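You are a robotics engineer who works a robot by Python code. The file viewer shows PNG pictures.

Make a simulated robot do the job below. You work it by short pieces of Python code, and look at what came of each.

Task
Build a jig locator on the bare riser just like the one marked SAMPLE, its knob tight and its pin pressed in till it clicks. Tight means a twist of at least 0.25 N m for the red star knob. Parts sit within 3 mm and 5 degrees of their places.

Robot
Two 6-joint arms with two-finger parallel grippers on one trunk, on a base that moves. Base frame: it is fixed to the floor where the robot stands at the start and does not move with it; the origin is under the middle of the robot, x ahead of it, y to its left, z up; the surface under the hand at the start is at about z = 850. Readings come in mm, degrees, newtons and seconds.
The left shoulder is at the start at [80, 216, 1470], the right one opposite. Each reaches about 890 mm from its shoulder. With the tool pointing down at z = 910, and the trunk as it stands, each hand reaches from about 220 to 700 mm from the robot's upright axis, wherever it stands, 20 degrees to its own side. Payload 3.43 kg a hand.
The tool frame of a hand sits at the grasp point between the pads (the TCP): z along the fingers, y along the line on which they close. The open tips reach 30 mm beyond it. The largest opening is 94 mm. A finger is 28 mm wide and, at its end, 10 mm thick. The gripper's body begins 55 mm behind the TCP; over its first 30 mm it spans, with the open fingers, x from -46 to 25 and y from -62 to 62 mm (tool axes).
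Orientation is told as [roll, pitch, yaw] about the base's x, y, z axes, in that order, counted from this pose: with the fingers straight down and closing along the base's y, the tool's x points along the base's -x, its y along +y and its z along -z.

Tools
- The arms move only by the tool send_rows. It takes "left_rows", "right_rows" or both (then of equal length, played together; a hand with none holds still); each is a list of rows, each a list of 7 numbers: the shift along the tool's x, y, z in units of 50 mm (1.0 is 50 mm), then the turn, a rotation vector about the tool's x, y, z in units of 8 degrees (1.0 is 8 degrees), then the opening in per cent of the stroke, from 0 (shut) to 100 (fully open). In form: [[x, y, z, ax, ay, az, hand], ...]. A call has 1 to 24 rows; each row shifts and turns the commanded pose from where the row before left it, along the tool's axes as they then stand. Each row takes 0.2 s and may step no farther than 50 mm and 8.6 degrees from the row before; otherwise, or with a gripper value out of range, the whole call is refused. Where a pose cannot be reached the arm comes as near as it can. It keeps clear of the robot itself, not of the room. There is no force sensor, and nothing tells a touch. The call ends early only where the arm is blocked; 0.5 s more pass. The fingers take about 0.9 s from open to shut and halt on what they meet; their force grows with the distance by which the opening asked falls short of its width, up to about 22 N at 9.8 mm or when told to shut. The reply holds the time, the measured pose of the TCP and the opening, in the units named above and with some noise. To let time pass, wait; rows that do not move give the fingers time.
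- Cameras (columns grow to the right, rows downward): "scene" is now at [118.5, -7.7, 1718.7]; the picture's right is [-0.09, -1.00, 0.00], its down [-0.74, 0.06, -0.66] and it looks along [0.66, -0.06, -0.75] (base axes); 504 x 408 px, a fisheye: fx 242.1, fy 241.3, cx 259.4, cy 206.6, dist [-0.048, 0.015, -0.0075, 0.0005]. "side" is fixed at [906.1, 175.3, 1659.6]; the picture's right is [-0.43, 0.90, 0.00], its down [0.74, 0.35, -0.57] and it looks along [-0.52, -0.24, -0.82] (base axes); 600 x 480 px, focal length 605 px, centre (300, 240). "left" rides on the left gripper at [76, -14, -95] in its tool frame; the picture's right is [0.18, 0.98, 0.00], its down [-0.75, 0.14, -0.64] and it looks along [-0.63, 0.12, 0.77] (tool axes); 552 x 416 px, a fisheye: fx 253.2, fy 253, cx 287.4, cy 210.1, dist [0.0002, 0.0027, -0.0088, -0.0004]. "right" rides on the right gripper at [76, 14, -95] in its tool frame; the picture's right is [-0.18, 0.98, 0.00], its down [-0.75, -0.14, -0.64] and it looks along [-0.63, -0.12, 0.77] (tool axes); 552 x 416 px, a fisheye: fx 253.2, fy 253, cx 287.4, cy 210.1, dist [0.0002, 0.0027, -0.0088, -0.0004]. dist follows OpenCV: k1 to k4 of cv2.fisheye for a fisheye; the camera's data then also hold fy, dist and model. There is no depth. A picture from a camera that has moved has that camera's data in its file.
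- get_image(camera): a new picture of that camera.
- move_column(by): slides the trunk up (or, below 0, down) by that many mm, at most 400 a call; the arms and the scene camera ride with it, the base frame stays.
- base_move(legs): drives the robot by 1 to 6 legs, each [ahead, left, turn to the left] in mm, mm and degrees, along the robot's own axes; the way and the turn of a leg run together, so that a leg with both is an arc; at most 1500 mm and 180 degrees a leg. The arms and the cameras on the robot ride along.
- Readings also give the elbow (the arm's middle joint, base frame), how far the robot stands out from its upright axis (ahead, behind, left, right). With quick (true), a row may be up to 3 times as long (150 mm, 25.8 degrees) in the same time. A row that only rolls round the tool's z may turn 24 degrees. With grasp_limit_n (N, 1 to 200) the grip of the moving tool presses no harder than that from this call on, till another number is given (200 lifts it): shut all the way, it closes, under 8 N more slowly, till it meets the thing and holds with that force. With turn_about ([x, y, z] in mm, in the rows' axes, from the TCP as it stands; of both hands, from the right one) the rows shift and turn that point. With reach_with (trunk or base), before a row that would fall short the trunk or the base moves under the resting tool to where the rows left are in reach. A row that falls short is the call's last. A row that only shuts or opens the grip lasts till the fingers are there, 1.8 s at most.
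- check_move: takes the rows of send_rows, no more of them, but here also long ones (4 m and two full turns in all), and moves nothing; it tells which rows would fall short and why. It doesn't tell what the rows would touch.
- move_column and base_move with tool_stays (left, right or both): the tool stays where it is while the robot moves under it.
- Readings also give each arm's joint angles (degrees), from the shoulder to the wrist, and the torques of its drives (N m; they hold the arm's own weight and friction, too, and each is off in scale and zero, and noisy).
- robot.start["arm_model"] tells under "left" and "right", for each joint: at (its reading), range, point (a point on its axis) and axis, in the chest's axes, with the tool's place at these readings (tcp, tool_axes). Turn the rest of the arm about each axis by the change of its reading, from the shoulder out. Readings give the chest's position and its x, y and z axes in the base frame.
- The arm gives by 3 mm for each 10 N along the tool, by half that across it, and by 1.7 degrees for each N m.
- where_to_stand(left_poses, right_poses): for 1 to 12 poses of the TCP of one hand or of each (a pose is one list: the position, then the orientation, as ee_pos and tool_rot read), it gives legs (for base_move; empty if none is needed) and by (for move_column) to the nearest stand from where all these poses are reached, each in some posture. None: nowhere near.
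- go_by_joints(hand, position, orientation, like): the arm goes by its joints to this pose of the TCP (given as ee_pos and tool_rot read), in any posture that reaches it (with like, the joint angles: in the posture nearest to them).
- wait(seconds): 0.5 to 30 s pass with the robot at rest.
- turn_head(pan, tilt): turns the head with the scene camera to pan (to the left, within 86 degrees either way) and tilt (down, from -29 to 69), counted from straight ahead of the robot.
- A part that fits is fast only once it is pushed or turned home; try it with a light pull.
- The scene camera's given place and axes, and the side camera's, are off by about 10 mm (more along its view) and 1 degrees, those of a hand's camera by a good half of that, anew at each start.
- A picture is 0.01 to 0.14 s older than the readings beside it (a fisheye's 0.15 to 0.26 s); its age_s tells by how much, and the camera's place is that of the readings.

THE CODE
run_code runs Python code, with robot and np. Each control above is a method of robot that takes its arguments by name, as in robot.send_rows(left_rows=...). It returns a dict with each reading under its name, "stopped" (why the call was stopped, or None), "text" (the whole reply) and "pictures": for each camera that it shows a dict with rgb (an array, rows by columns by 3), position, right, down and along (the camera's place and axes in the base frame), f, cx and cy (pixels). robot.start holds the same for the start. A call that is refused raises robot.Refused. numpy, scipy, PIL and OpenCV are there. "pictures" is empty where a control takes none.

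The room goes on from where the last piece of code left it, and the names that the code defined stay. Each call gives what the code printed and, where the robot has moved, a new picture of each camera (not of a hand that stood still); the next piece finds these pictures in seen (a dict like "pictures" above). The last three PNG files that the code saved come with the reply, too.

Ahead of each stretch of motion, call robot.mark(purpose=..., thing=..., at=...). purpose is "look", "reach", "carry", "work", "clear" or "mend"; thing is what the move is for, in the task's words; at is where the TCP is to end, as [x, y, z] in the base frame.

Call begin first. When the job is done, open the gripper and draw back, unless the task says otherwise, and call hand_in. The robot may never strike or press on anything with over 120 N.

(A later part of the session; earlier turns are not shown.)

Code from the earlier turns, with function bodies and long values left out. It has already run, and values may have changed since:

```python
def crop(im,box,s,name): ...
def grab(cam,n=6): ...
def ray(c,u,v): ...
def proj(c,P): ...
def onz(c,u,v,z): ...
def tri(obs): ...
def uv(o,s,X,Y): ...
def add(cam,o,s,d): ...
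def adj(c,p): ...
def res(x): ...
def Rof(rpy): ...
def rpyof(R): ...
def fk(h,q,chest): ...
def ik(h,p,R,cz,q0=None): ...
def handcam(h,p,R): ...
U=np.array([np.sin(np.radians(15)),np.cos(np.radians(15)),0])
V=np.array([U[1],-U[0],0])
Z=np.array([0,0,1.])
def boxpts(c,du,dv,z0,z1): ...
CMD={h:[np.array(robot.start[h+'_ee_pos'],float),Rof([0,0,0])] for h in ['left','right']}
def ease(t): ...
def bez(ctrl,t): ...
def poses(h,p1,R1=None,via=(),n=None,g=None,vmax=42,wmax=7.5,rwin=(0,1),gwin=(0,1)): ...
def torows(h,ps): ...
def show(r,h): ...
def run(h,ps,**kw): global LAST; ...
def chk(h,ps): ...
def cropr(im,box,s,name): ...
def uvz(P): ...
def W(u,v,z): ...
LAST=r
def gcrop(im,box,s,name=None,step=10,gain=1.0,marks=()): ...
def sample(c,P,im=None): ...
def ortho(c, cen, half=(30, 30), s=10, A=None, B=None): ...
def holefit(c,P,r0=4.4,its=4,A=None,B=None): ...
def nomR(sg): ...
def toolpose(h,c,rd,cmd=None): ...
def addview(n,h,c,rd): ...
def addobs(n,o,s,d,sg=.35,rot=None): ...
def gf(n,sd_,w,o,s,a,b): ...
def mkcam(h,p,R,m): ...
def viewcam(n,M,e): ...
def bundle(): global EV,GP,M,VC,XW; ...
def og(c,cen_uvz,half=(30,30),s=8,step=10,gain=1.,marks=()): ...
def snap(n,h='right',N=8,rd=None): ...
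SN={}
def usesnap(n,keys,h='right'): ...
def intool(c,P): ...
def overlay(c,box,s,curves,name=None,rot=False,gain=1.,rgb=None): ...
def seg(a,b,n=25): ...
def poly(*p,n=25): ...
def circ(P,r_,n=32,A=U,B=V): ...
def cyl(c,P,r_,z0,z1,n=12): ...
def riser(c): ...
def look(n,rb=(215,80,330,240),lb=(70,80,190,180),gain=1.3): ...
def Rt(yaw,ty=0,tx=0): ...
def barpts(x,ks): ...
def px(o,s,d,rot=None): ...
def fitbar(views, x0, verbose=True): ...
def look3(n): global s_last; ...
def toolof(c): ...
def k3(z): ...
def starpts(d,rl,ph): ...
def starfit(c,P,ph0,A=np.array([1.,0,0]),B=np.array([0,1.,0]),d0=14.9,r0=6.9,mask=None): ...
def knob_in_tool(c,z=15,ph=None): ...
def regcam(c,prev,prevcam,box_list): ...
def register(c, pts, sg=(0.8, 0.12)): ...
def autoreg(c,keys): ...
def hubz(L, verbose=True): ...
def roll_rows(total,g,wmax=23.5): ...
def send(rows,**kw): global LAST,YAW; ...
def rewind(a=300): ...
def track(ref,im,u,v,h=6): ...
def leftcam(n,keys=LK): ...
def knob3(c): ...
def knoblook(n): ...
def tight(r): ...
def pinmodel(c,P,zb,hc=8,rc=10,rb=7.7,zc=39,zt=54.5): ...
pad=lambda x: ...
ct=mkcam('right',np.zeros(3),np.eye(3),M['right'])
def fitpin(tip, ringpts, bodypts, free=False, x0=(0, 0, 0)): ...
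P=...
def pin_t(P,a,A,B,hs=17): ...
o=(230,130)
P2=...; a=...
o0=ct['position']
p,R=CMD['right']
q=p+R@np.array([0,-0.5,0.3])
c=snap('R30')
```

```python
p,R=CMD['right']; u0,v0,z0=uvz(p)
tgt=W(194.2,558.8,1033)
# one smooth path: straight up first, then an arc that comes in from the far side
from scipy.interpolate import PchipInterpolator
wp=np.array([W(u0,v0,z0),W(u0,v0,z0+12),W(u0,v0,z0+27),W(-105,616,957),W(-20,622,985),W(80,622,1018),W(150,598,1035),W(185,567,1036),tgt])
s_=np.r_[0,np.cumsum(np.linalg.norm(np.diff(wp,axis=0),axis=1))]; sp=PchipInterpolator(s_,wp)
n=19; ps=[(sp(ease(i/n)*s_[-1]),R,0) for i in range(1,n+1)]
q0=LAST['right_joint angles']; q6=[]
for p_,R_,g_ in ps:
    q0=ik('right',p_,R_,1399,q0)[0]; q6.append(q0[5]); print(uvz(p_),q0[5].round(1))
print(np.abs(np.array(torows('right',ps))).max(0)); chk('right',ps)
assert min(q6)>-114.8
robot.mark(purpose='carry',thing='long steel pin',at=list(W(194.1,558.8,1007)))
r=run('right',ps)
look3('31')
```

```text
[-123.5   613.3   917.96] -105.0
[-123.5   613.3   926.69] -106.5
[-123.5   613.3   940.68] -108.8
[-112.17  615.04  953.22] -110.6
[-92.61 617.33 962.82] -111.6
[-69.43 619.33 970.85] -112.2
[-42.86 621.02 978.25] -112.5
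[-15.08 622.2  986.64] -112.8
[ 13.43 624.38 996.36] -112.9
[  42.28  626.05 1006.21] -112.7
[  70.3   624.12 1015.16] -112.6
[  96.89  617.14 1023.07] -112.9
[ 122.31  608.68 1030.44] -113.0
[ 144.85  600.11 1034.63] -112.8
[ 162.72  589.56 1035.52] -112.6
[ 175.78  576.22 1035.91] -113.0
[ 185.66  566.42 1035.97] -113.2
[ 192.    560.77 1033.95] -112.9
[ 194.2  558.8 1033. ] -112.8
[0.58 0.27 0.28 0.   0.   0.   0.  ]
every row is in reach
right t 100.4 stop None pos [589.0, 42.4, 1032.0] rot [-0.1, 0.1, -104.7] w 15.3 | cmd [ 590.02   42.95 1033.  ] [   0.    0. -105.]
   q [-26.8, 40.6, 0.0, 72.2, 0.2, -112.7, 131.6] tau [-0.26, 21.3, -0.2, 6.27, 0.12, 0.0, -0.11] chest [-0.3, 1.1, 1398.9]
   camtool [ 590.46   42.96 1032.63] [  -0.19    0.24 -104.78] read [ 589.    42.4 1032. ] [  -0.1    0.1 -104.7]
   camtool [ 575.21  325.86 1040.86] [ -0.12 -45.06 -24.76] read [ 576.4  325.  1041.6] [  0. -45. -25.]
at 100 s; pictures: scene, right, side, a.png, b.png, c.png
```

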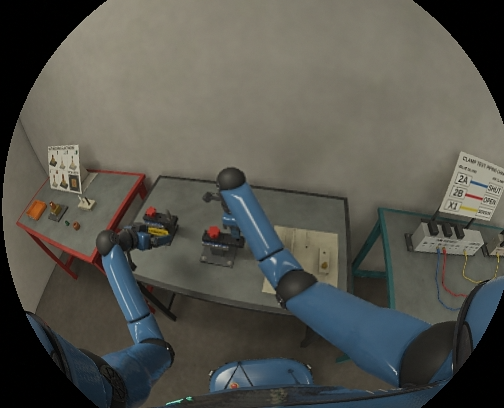

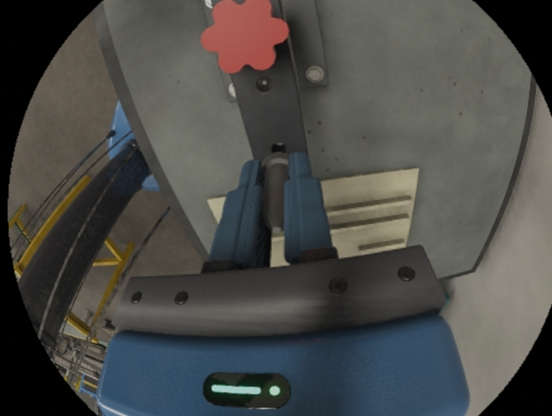

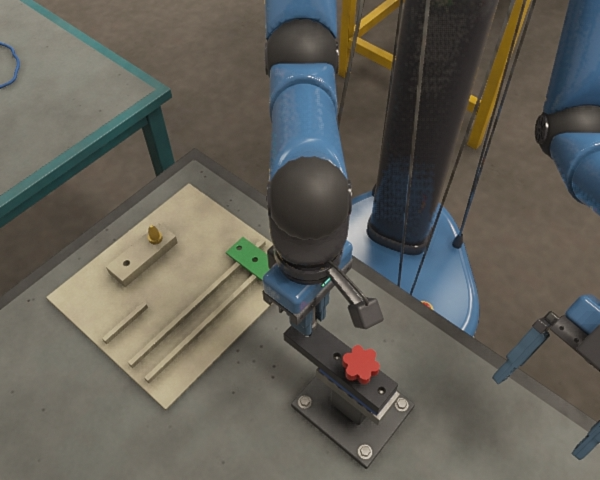

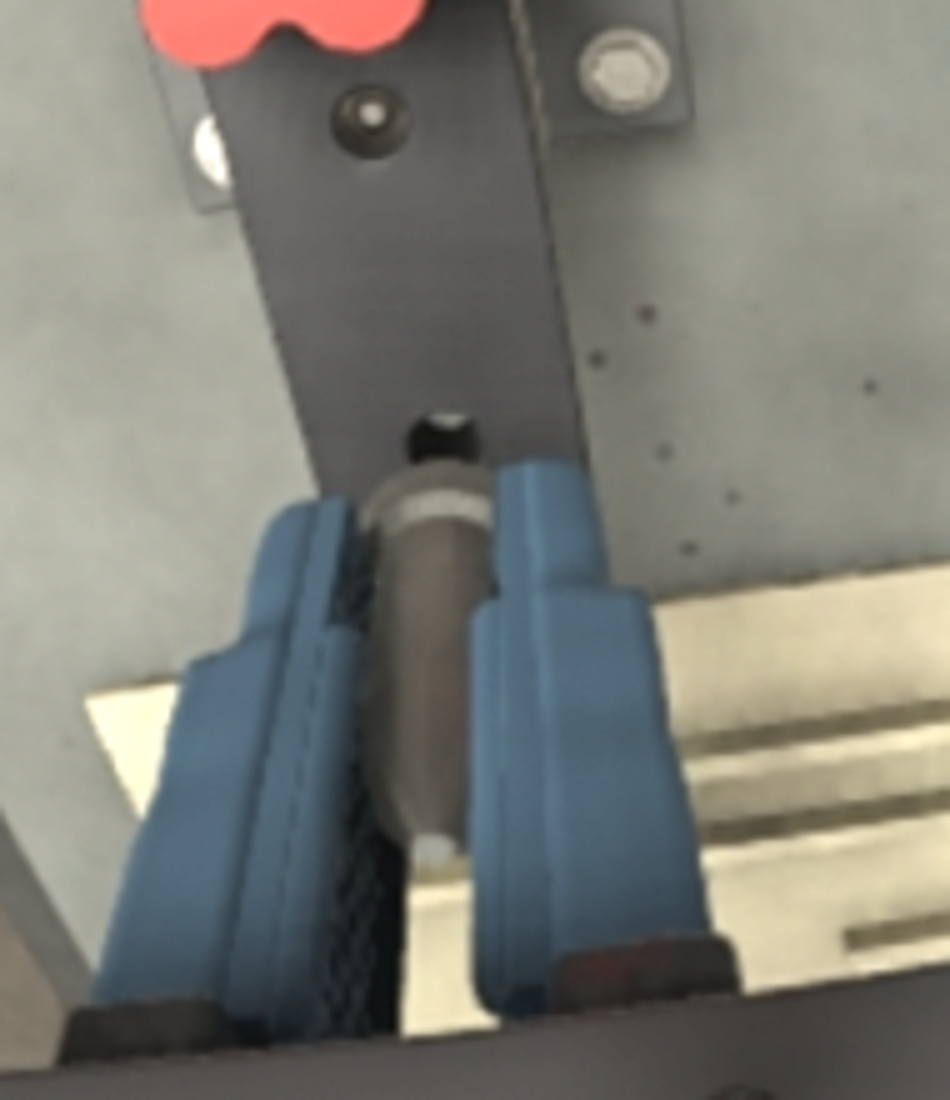

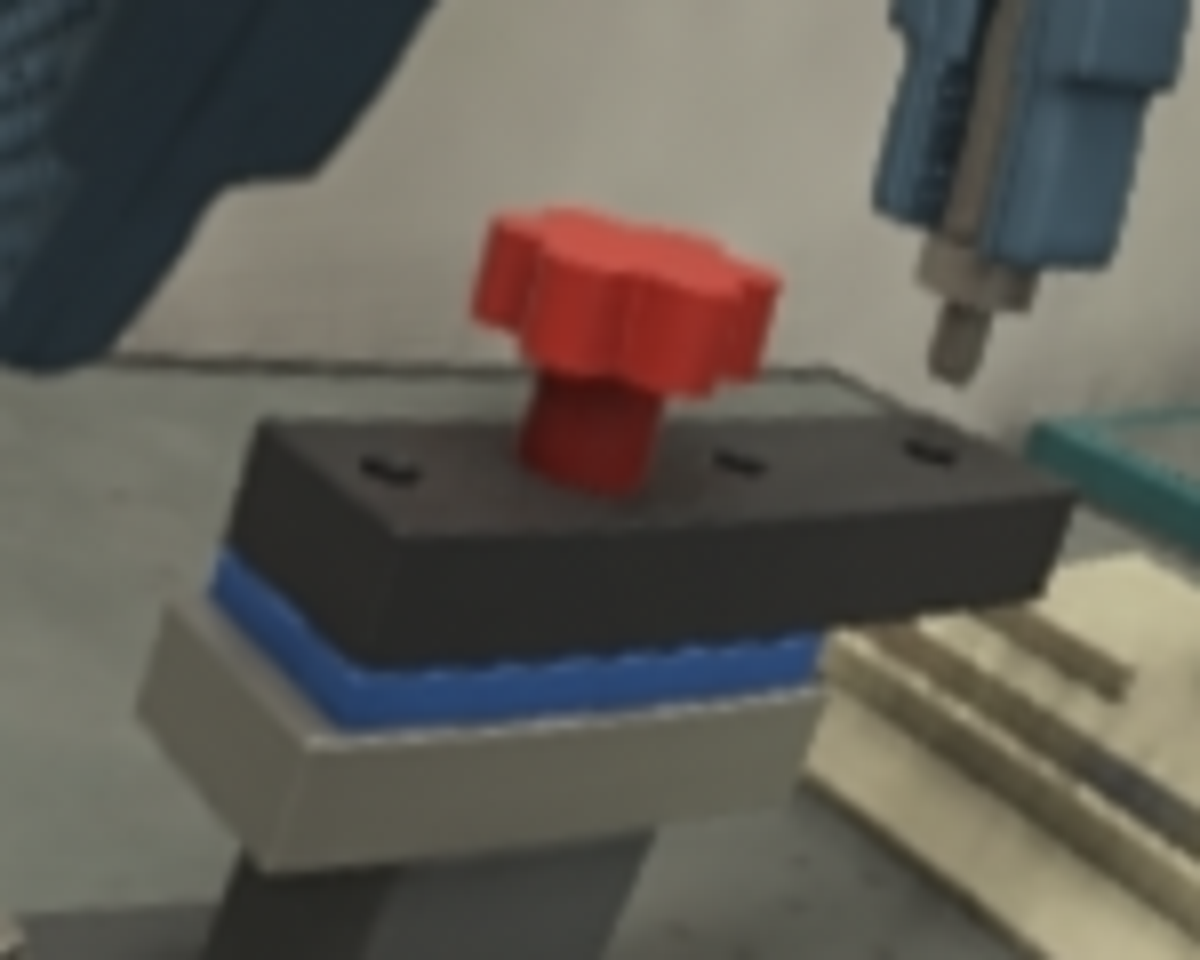

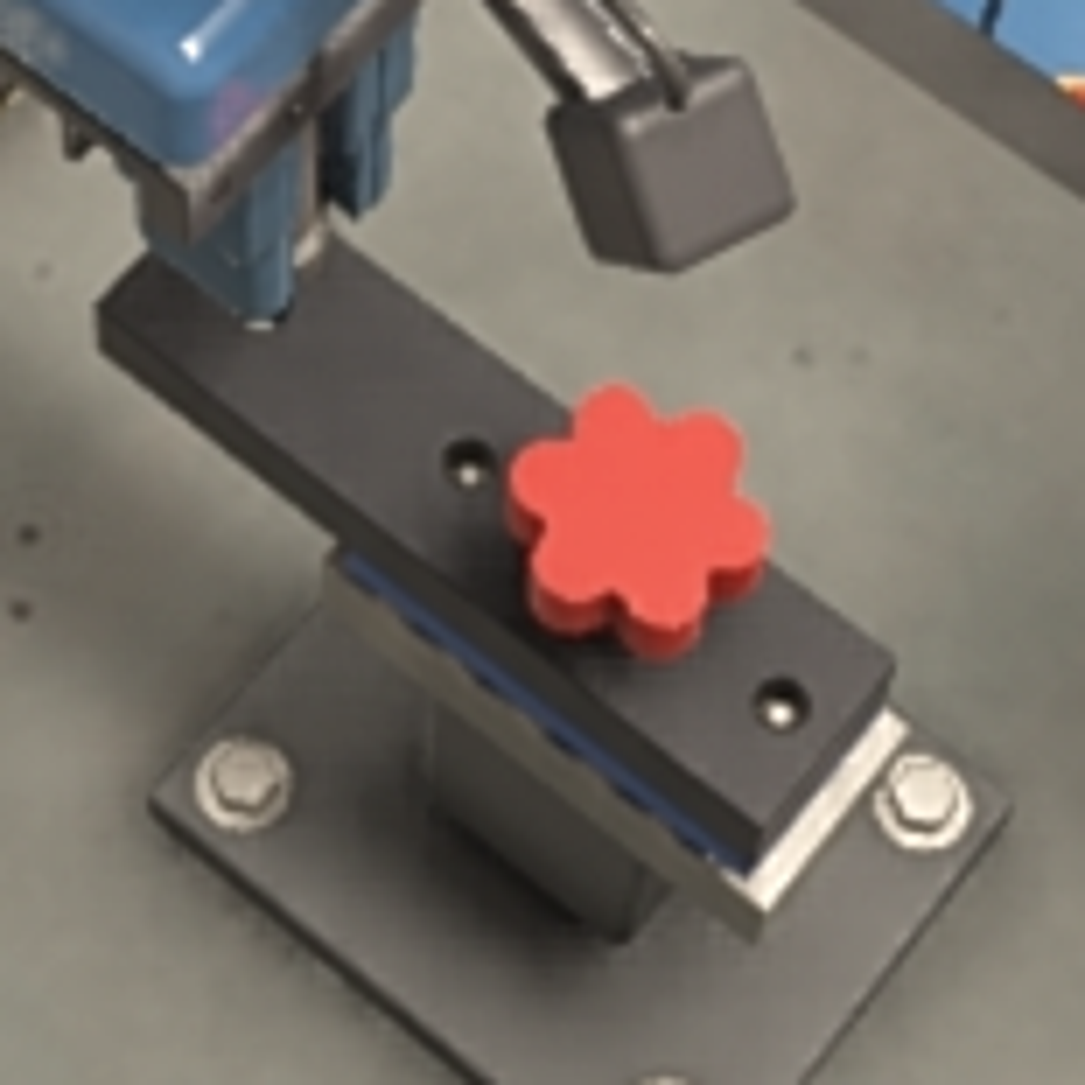

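```python
c=SN['R31']
gcrop(c['rgb'],(245,130,315,240),10,'a.png',gain=1.8)
L=leftcam('L31',['T1','T2','T3','N4','N2','RA','RB','RD'])
overlay(L,(55,120,105,185),16,[(circ(XW['N1'],5.25,30),'cyan'),(cyl(L,XW['N1'],5,968,993,26),'lime'),(cyl(L,XW['N1'],11,993,1001,12),'yellow'),(cyl(L,XW['N1'],7.9,1001,1030,30),'lime')],'b.png',rot=True,gain=1.3)
pts=px((190,60),5,dict(D1t=(371,113),RC=(624,71),M2=(86,693)))
for k in ['N2']:
    Pq,rr,e=holefit(c,XW[k],4.4); pts[k]=proj(c,Pq)[0]; print(k,uvz(Pq),rr,e)
pts['M3']=(419,168.3)
print(pts)
```

```text
tracked ['T1', 'T2', 'T3', 'N4', 'RA', 'RB', 'RD']
  reg [-0.1   0.01  0.13  0.    0.    0.01] rms 0.06
N2 [245.09 557.89 967.76] 6.453802489177617 1.4392923137013993
{'D1t': (263.8, 82.2), 'RC': (314.4, 73.8), 'M2': (206.8, 198.2), 'N2': array([263.4 ,  80.86]), 'M3': (419, 168.3)}
at 100 s; pictures: a.png, b.png
```

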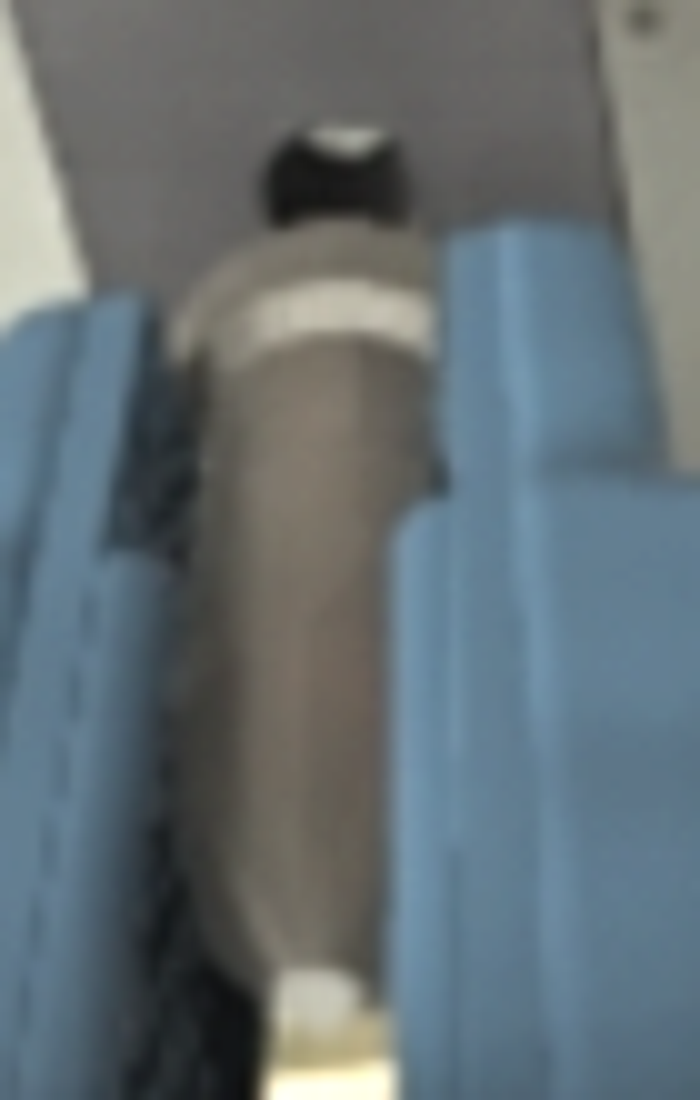

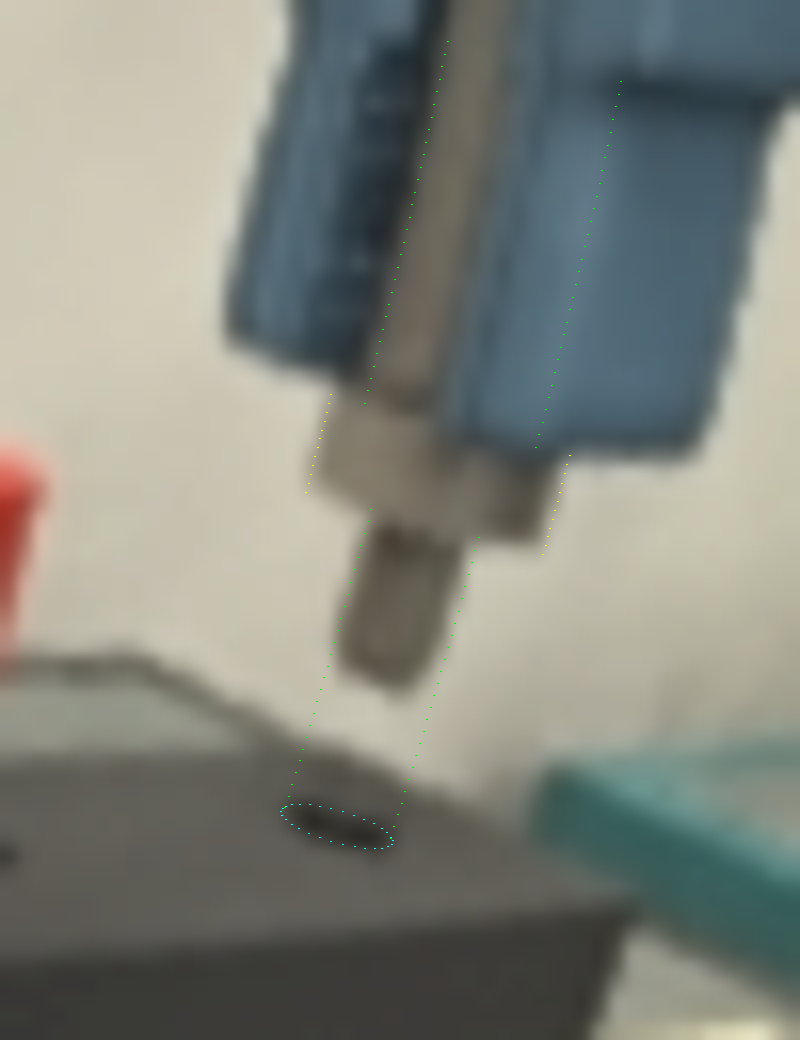

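```python
pts.pop('N2'); pts.update(px((245,130),10,dict(N1=(337,186)))); pts.update(px((190,60),5,dict(N2=(371,122))))
cr=register(c,pts); print('tool',uvz(cr['pose'][0]),rpyof(cr['pose'][1]),'cmd',uvz(CMD['right'][0]))
zb=993.6
overlay(cr,(245,130,315,240),10,[(circ(XW['N1'],5.25,30),'cyan')]+pinmodel(cr,XW['N1'],zb,hc=7.7,rc=11,rb=7.9),'a.png',gain=1.8)
tipw=onz(cr,*uv((245,130),10,317,999),zb+54.7); print('tip',uvz(tipw),'hole',uvz(XW['N1']), intool(cr,tipw))
```

```text
reg [ 1.89 -1.18  0.7  -0.05  0.29  0.05] rms 0.39
tool [ 192.98  560.33 1033.27] [  -0.42    0.05 -104.69] cmd [ 194.2  558.8 1033. ]
tip [ 191.93  559.92 1048.3 ] hole [194.06 558.83 967.74] [ -1.04  -0.53 -15.03]
at 100 s; pictures: a.png
```

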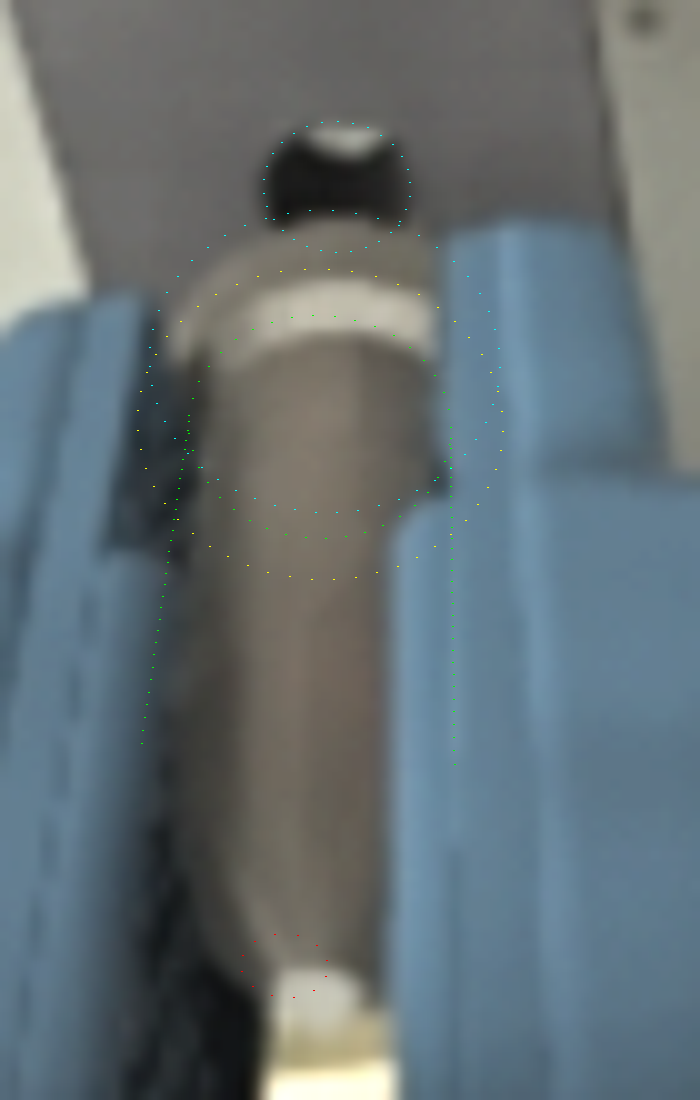

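```python
p,R=CMD['right']
q=p+0.8*U-1.0*V
r=run('right',[(q-3*Z,R,0),(q-7*Z,R,0),(q-10*Z,R,0),(q-12.5*Z,R,0),(q-14.5*Z,R,0),(q-16*Z,R,0)])
def pinlook(n):
    c=snap('R'+n,N=4); l=snap('L'+n,'left',N=8)
    L=leftcam('L'+n,['T1','T2','T3','N4','N2','RA','RB','RD'])
    overlay(L,(55,110,105,175),16,[(circ(XW['N1'],11,40),'cyan'),(cyl(L,XW['N1'],5,968,985,18),'lime'),(cyl(L,XW['N1'],11,968,993,26),'yellow')],'b.png',rot=True,gain=1.4)
    gcrop(c['rgb'],(235,70,325,240),6,'a.png',gain=1.8); return c,L
c,L=pinlook('32')
```

```text
right t 101.8 stop None pos [589.2, 43.3, 1019.7] rot [0.0, 0.1, -104.7] w 15.3 | cmd [ 589.26   43.99 1017.  ] [   0.    0. -105.]
   q [-26.9, 40.0, 0.0, 70.8, 0.2, -110.7, 131.7] tau [-0.53, 16.88, -0.1, 3.93, 0.17, 0.3, -0.07] chest [-0.6, -0.3, 1399.5]
   camtool [ 589.63   42.7  1019.81] [   0.06    0.28 -104.74] read [ 589.2   43.3 1019.7] [   0.     0.1 -104.7]
   camtool [ 575.57  324.06 1041.53] [ -0.12 -45.18 -24.71] read [ 573.7  324.7 1040.5] [  0.1 -45.1 -24.8]
  tracked ['T1', 'T2', 'T3', 'N4', 'RA', 'RB', 'RD']
  reg [-0.45 -0.38  0.71  0.05 -0.01  0.  ] rms 0.09
at 102 s; pictures: scene, right, side, b.png, a.png
```

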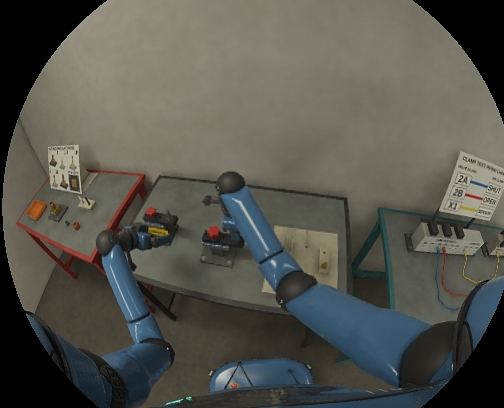

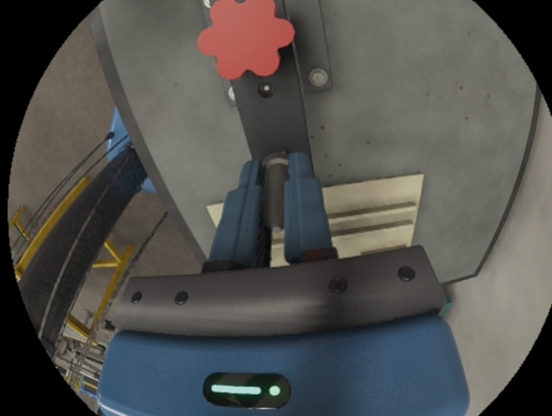

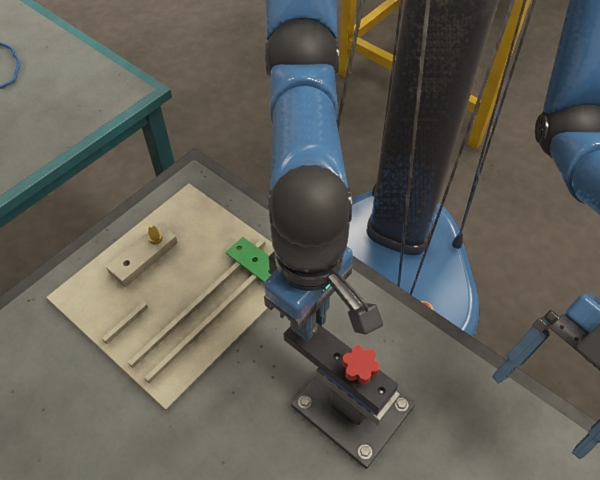

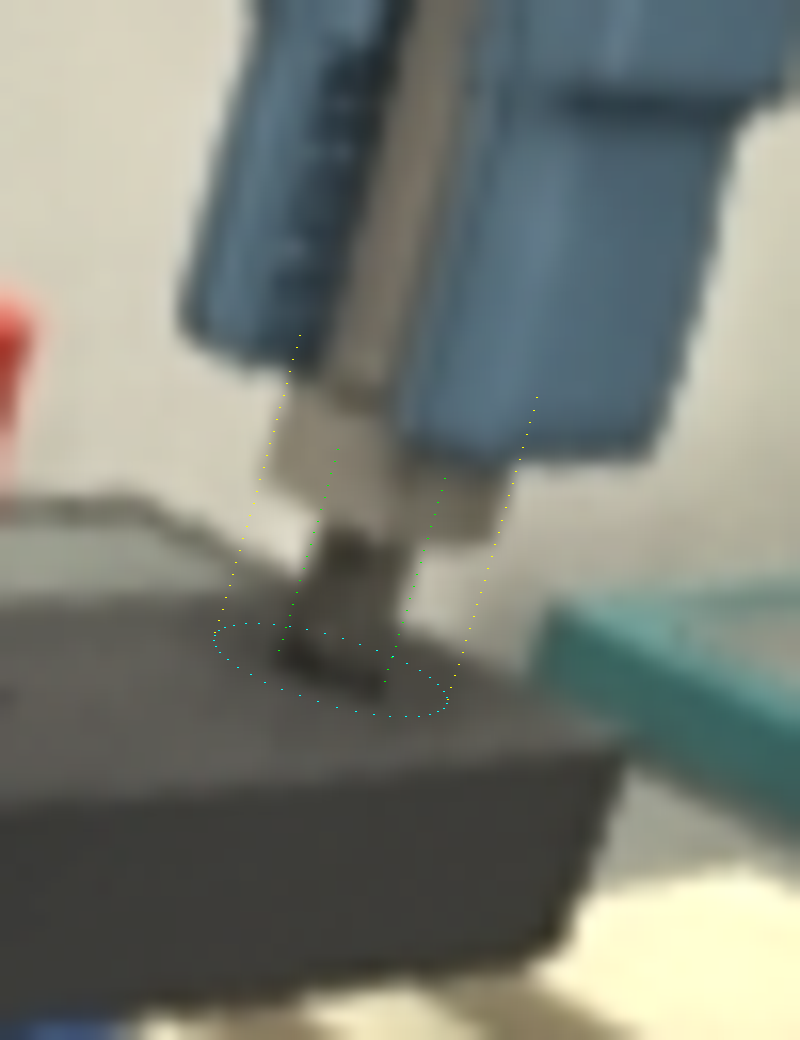

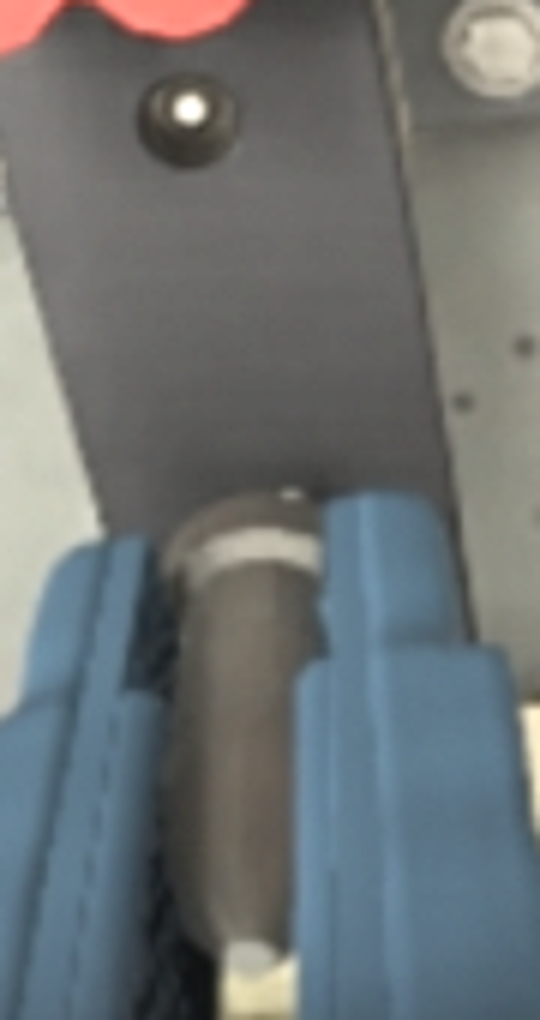

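```python
c31=SN['R31']; c32=SN['R32']
# reference points from R31, tracked into R32
ref31=dict(px((190,60),5,dict(D1t=(371,113),RC=(624,71),N2=(371,122))))
def knobtop(c):
    P,ph,d_,rl=starfit(c,XW['St']*[1,1,0]+1000.3*Z,-86+4); return P,ph,d_,rl
print([ (uvz(a[0]),a[1:]) for a in (knobtop(cr),knobtop(c32))])
gcrop(c32['rgb'],(190,20,350,180),7,'a.png',gain=1.6)
gcrop(c31['rgb'],(190,20,350,180),7,'b.png',gain=1.6)
s32=grab('side',10); gcrop(s32['rgb'],(280,305,345,365),16,'c.png',gain=1.6)
```

```text
[(array([ 276.01,  558.79, 1000.3 ]), (np.float64(-82.15207548597135), np.float64(14.772550106340024), np.float64(7.0941784643818355))), (array([ 275.66,  559.14, 1000.3 ]), (np.float64(-82.1197504184099), np.float64(14.727649683977436), np.float64(7.032406171925218)))]
at 102 s; pictures: a.png, b.png, c.png
```

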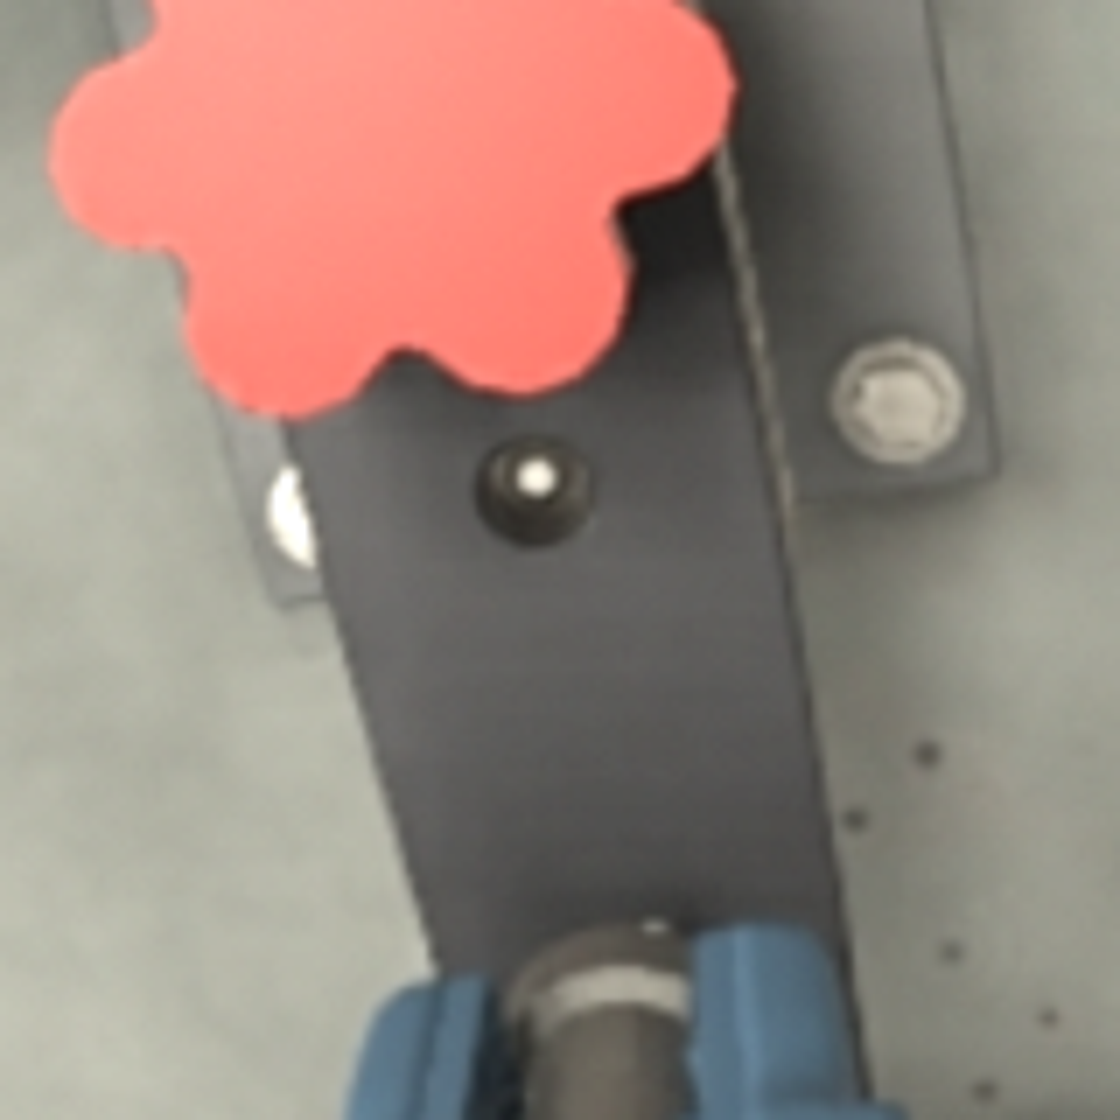

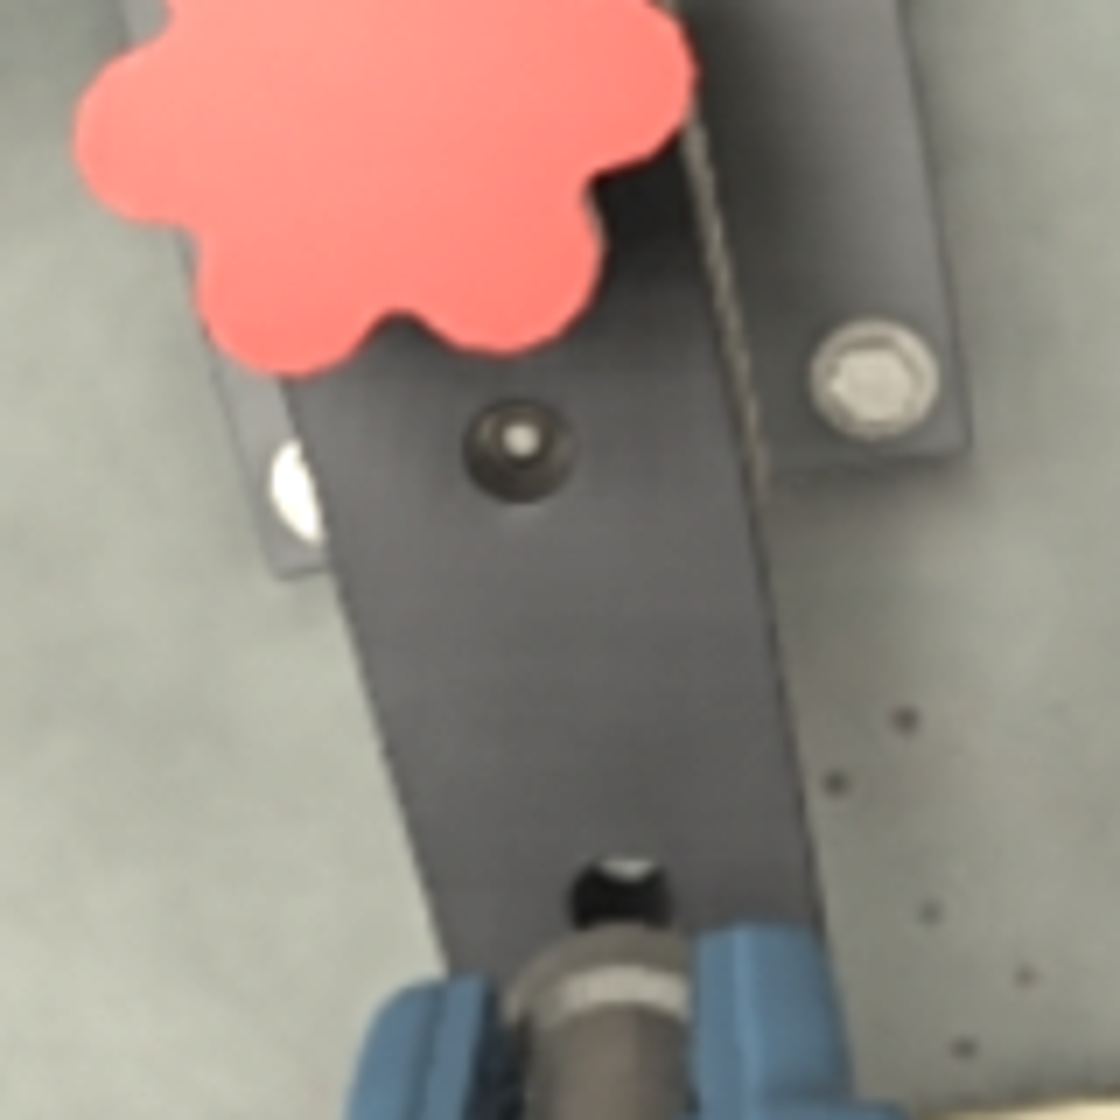

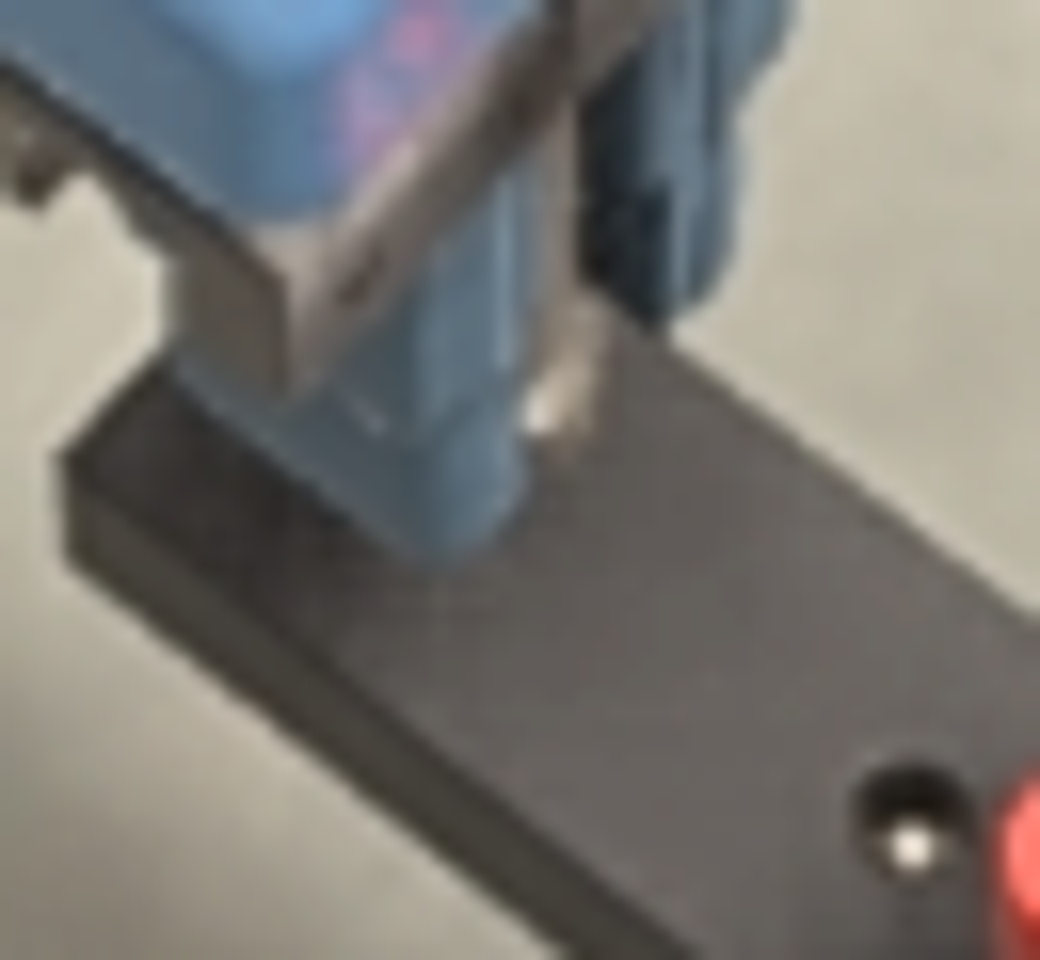

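```python
o=(190,20)
XW['KT']=XW['St']*[1,1,0]+1000.3*Z
p31=px(o,7,dict(D1t=(520,439),N2=(519,451),RC=(874,381),N1=(620,897))); p31['KT']=proj(cr,knobtop(cr)[0])[0]; p31['M2']=pts['M2']; p31['M3']=pts['M3']
cr=register(c31,p31); print(uvz(cr['pose'][0]),rpyof(cr['pose'][1]),{k:(proj(cr,XW[k])[0]-p31[k]).round(1) for k in p31})
sp31=px(o,7,dict(s1=(905,720),s2=(836,782),s3=(931,912),s4=(1024,975),s5=(964,1047)))
for k in sp31: XW[k]=onz(cr,*sp31[k],853.5)
XW['N1b']=onz(cr,*p31['N1'],967.75); XW['N2b']=onz(cr,*p31['N2'],967.75); print(uvz(XW['N1b']),uvz(XW['N2b']))
p32=px(o,7,dict(D1t=(536,477),N2b=(535,491),RC=(898,402),s1=(926,753),s2=(855,819),s3=(951,950),s4=(1048,1018),s5=(986,1090))); p32['KT']=proj(c32,knobtop(c32)[0])[0]
cr2=register(c32,p32); print(uvz(cr2['pose'][0]),rpyof(cr2['pose'][1]),{k:(proj(cr2,XW[k])[0]-p32[k]).round(1) for k in p32})
zb=981.0
overlay(cr2,(250,140,305,240),11,[(circ(XW['N1b'],5.25,30),'red')]+pinmodel(cr2,XW['N1b'],zb,hc=7.7,rc=11,rb=7.9),'a.png',gain=2)
overlay(L,(65,115,100,150),26,[(circ(XW['N1b'],5.25,40),'red')]+pinmodel(L,XW['N1b'],zb,hc=7.7,rc=11,rb=7.9)+[(cyl(L,XW['N1b'],4.9,968,981,25),'lime')],'b.png',rot=True,gain=1.6)
```

```text
reg [ 1.93 -1.27  1.14 -0.    0.28  0.07] rms 0.37
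[ 192.98  560.4  1033.65] [  -0.42    0.1  -104.68] {'D1t': array([ 0.4, -0.1]), 'N2': array([-0.2, -0.2]), 'RC': array([ 0.5, -0.1]), 'N1': array([0. , 0.5]), 'KT': array([-0.,  0.]), 'M2': array([-0.1,  0.8]), 'M3': array([-0.6, -0.5])}
[194.43 558.9  967.75] [241.79 558.92 967.75]
  reg [-0.08  0.41  0.35 -0.04  0.09 -0.15] rms 0.15
[ 194.4   557.69 1020.22] [  -0.04    0.13 -104.87] {'D1t': array([ 0.2, -0.1]), 'N2b': array([-0.1,  0.1]), 'RC': array([0.2, 0.1]), 's1': array([-0. ,  0.2]), 's2': array([-0.1, -0. ]), 's3': array([0.1, 0.3]), 's4': array([-0.1, -0.3]), 's5': array([-0.1, -0. ]), 'KT': array([-0.1, -0.1])}
at 102 s; pictures: a.png, b.png
```

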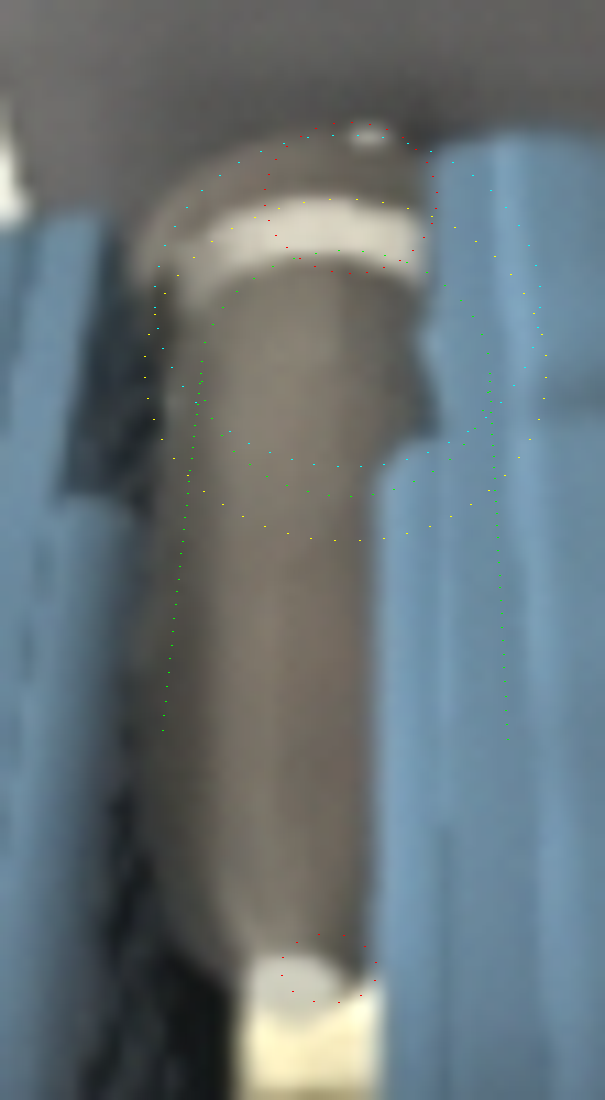

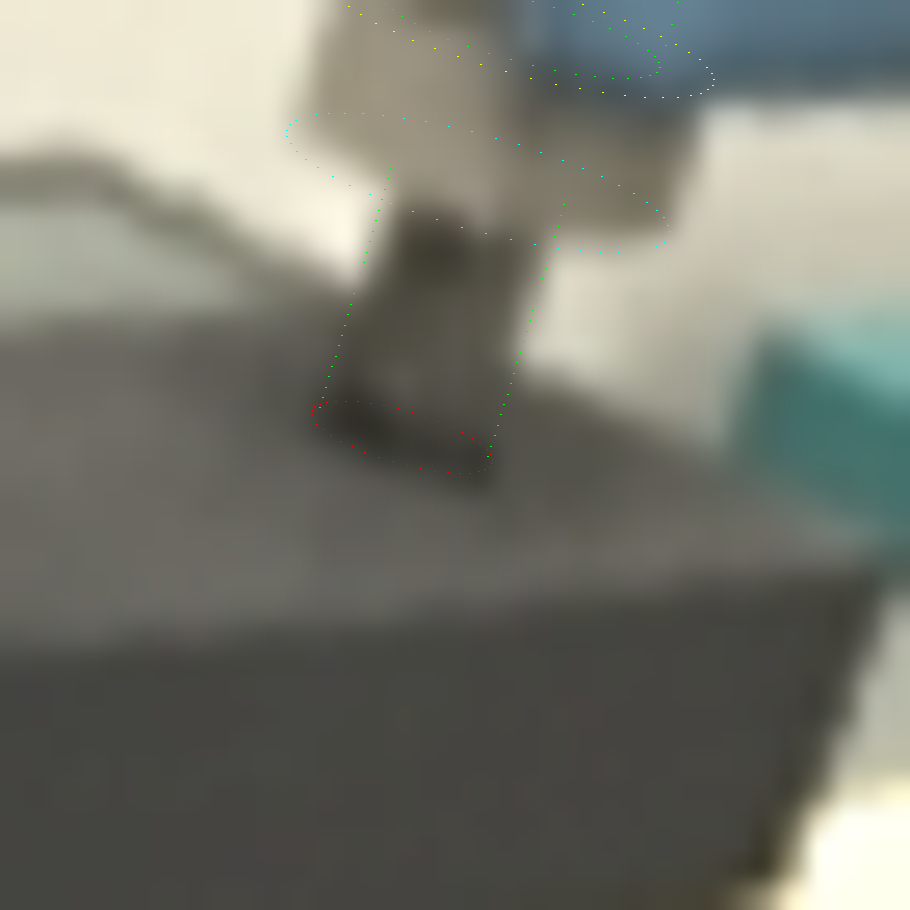

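```python
p,R=CMD['right']
d=-0.6*U+1.2*V
r=run('right',[(p+d/2,R,0),(p+d,R,0)])
def collarz(L):
    d=L['position']-XW['N1b']; d[2]=0; d/=np.linalg.norm(d); return d
c,L=pinlook('33')
```

```text
right t 102.3 stop None pos [589.4, 43.2, 1019.7] rot [-0.1, 0.2, -104.7] w 15.3 | cmd [ 590.27   43.1  1017.  ] [   0.    0. -105.]
   q [-26.8, 40.1, 0.0, 70.7, 0.4, -110.8, 131.6] tau [0.92, 17.37, -0.25, 4.39, -0.45, 0.44, -0.12] chest [-0.6, -0.2, 1399.3]
   camtool [ 589.77   42.63 1019.87] [  -0.09    0.34 -104.7 ] read [ 589.4   43.2 1019.7] [  -0.1    0.2 -104.7]
   camtool [ 575.37  324.18 1041.32] [ -0.14 -45.18 -24.69] read [ 573.6  324.8 1040.2] [  0.1 -45.1 -24.8]
  tracked ['T1', 'T2', 'T3', 'N4', 'RA', 'RB', 'RD']
  reg [-0.82 -0.47  0.61  0.06 -0.03 -0.  ] rms 0.11
at 102 s; pictures: scene, side, b.png, a.png
```

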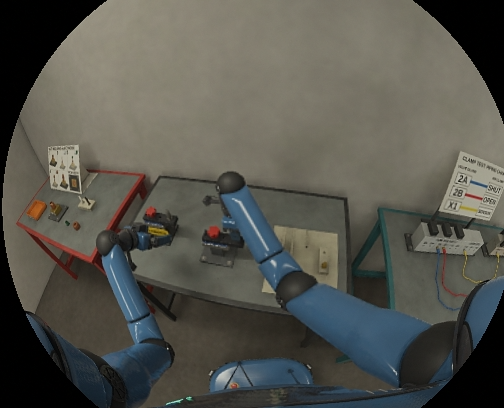

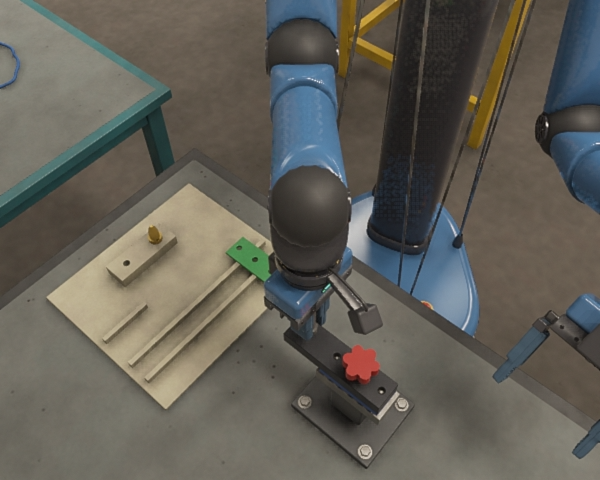

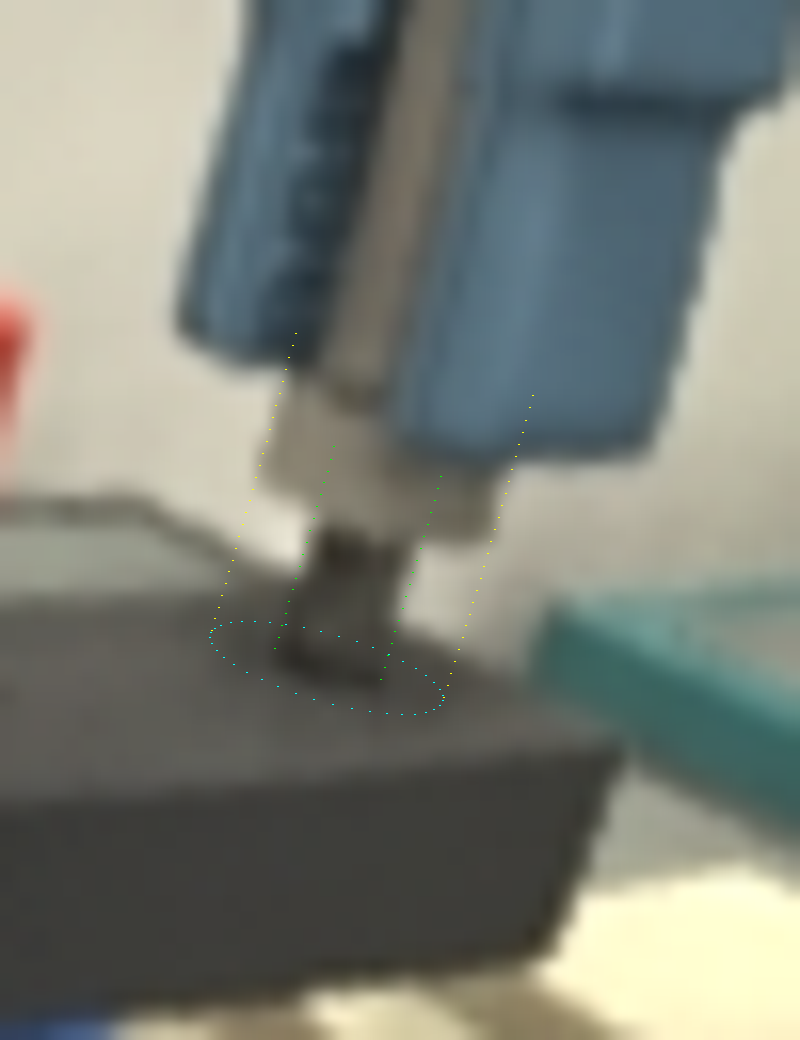

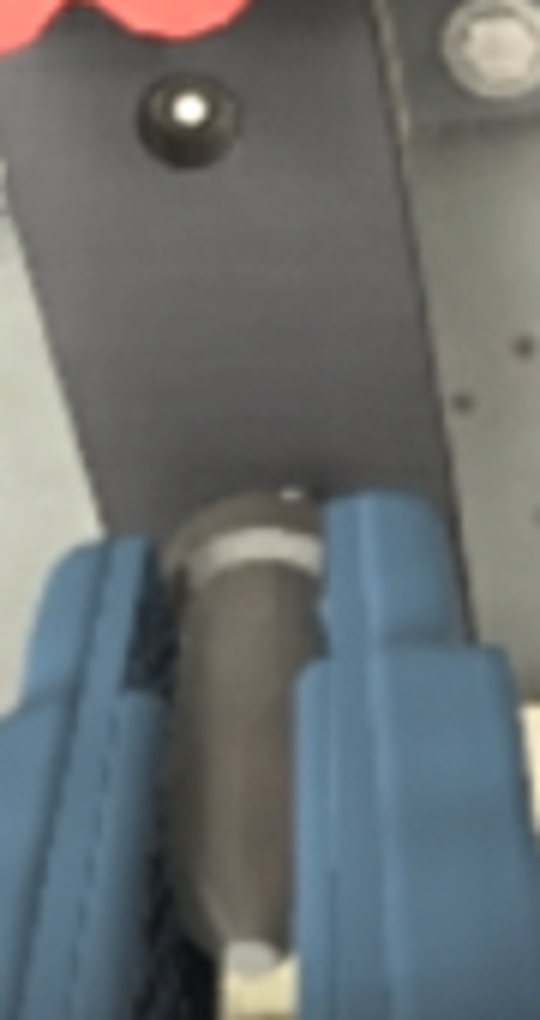

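```python
p,R=CMD['right']
r=run('right',[(p+1.3*Z,R,0),(p+2.6*Z,R,0)])
c,L=pinlook('34')
def regpin(c,ref=cr2,refim=c32['rgb'],prev=None):
    pts={}
    for k in ['D1t','RC','s1','s2','s3','s4','s5']:
        q,e=track(refim,c['rgb'],*proj(ref,XW[k])[0],h=5 if k[0]=='s' else 7)
        if e<.6: pts[k]=q
    pts['KT']=proj(c,knobtop(c)[0])[0]; print(list(pts))
    cc=register(c,pts); print('tool',uvz(cc['pose'][0]),rpyof(cc['pose'][1]),'cmd',uvz(CMD['right'][0]))
    print('  shank tip',uvz(cc['pose'][0]+cc['pose'][1]@np.array([0.3,0,52.5])),'hole',uvz(XW['N1b'])); return cc
print('  shank tip before',uvz(cr2['pose'][0]+cr2['pose'][1]@np.array([0.3,0,52.5])))
cc=regpin(SN['R33']); cc=regpin(c)
```

```text
right t 103.2 stop None pos [590.7, 42.2, 1018.1] rot [-0.1, 0.1, -104.7] w 15.3 | cmd [ 590.27   43.1  1019.6 ] [   0.    0. -105.]
   q [-26.8, 39.9, 0.0, 70.9, 0.2, -110.8, 131.6] tau [-0.47, 21.36, -0.39, 6.4, 0.08, 0.11, -0.09] chest [1.8, -0.4, 1399.0]
   camtool [ 590.31   41.79 1018.81] [  -0.12    0.09 -104.8 ] read [ 590.7   42.2 1018.1] [  -0.1    0.1 -104.7]
   camtool [ 577.99  324.59 1041.12] [ -0.16 -45.09 -24.77] read [ 577.2  325.9 1041.4] [  0. -45. -25.]
  tracked ['T1', 'T2', 'T3', 'N4', 'RA', 'RB', 'RD']
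  reg [-0.1   0.01  0.1   0.01  0.01  0.02] rms 0.05
  shank tip before [194.82 557.65 967.72]
['D1t', 'RC', 's1', 's2', 's3', 's4', 's5', 'KT']
  reg [-0.21  0.55  0.57 -0.08  0.05 -0.08] rms 0.05
tool [ 194.4   557.88 1020.49] [  -0.12    0.18 -104.78] cmd [ 194.4  559.  1019.6]
  shank tip [194.86 557.76 967.99] hole [194.43 558.9  967.75]
['D1t', 'RC', 's1', 's2', 's3', 's4', 's5', 'KT']
  reg [-0.88  0.35  0.68 -0.01  0.03 -0.04] rms 0.16
tool [ 193.48  558.48 1019.17] [  -0.13    0.08 -104.79] cmd [ 194.4  559.  1019.6]
  shank tip [193.85 558.36 966.67] hole [194.43 558.9  967.75]
at 103 s; pictures: scene, side, b.png, a.png
```

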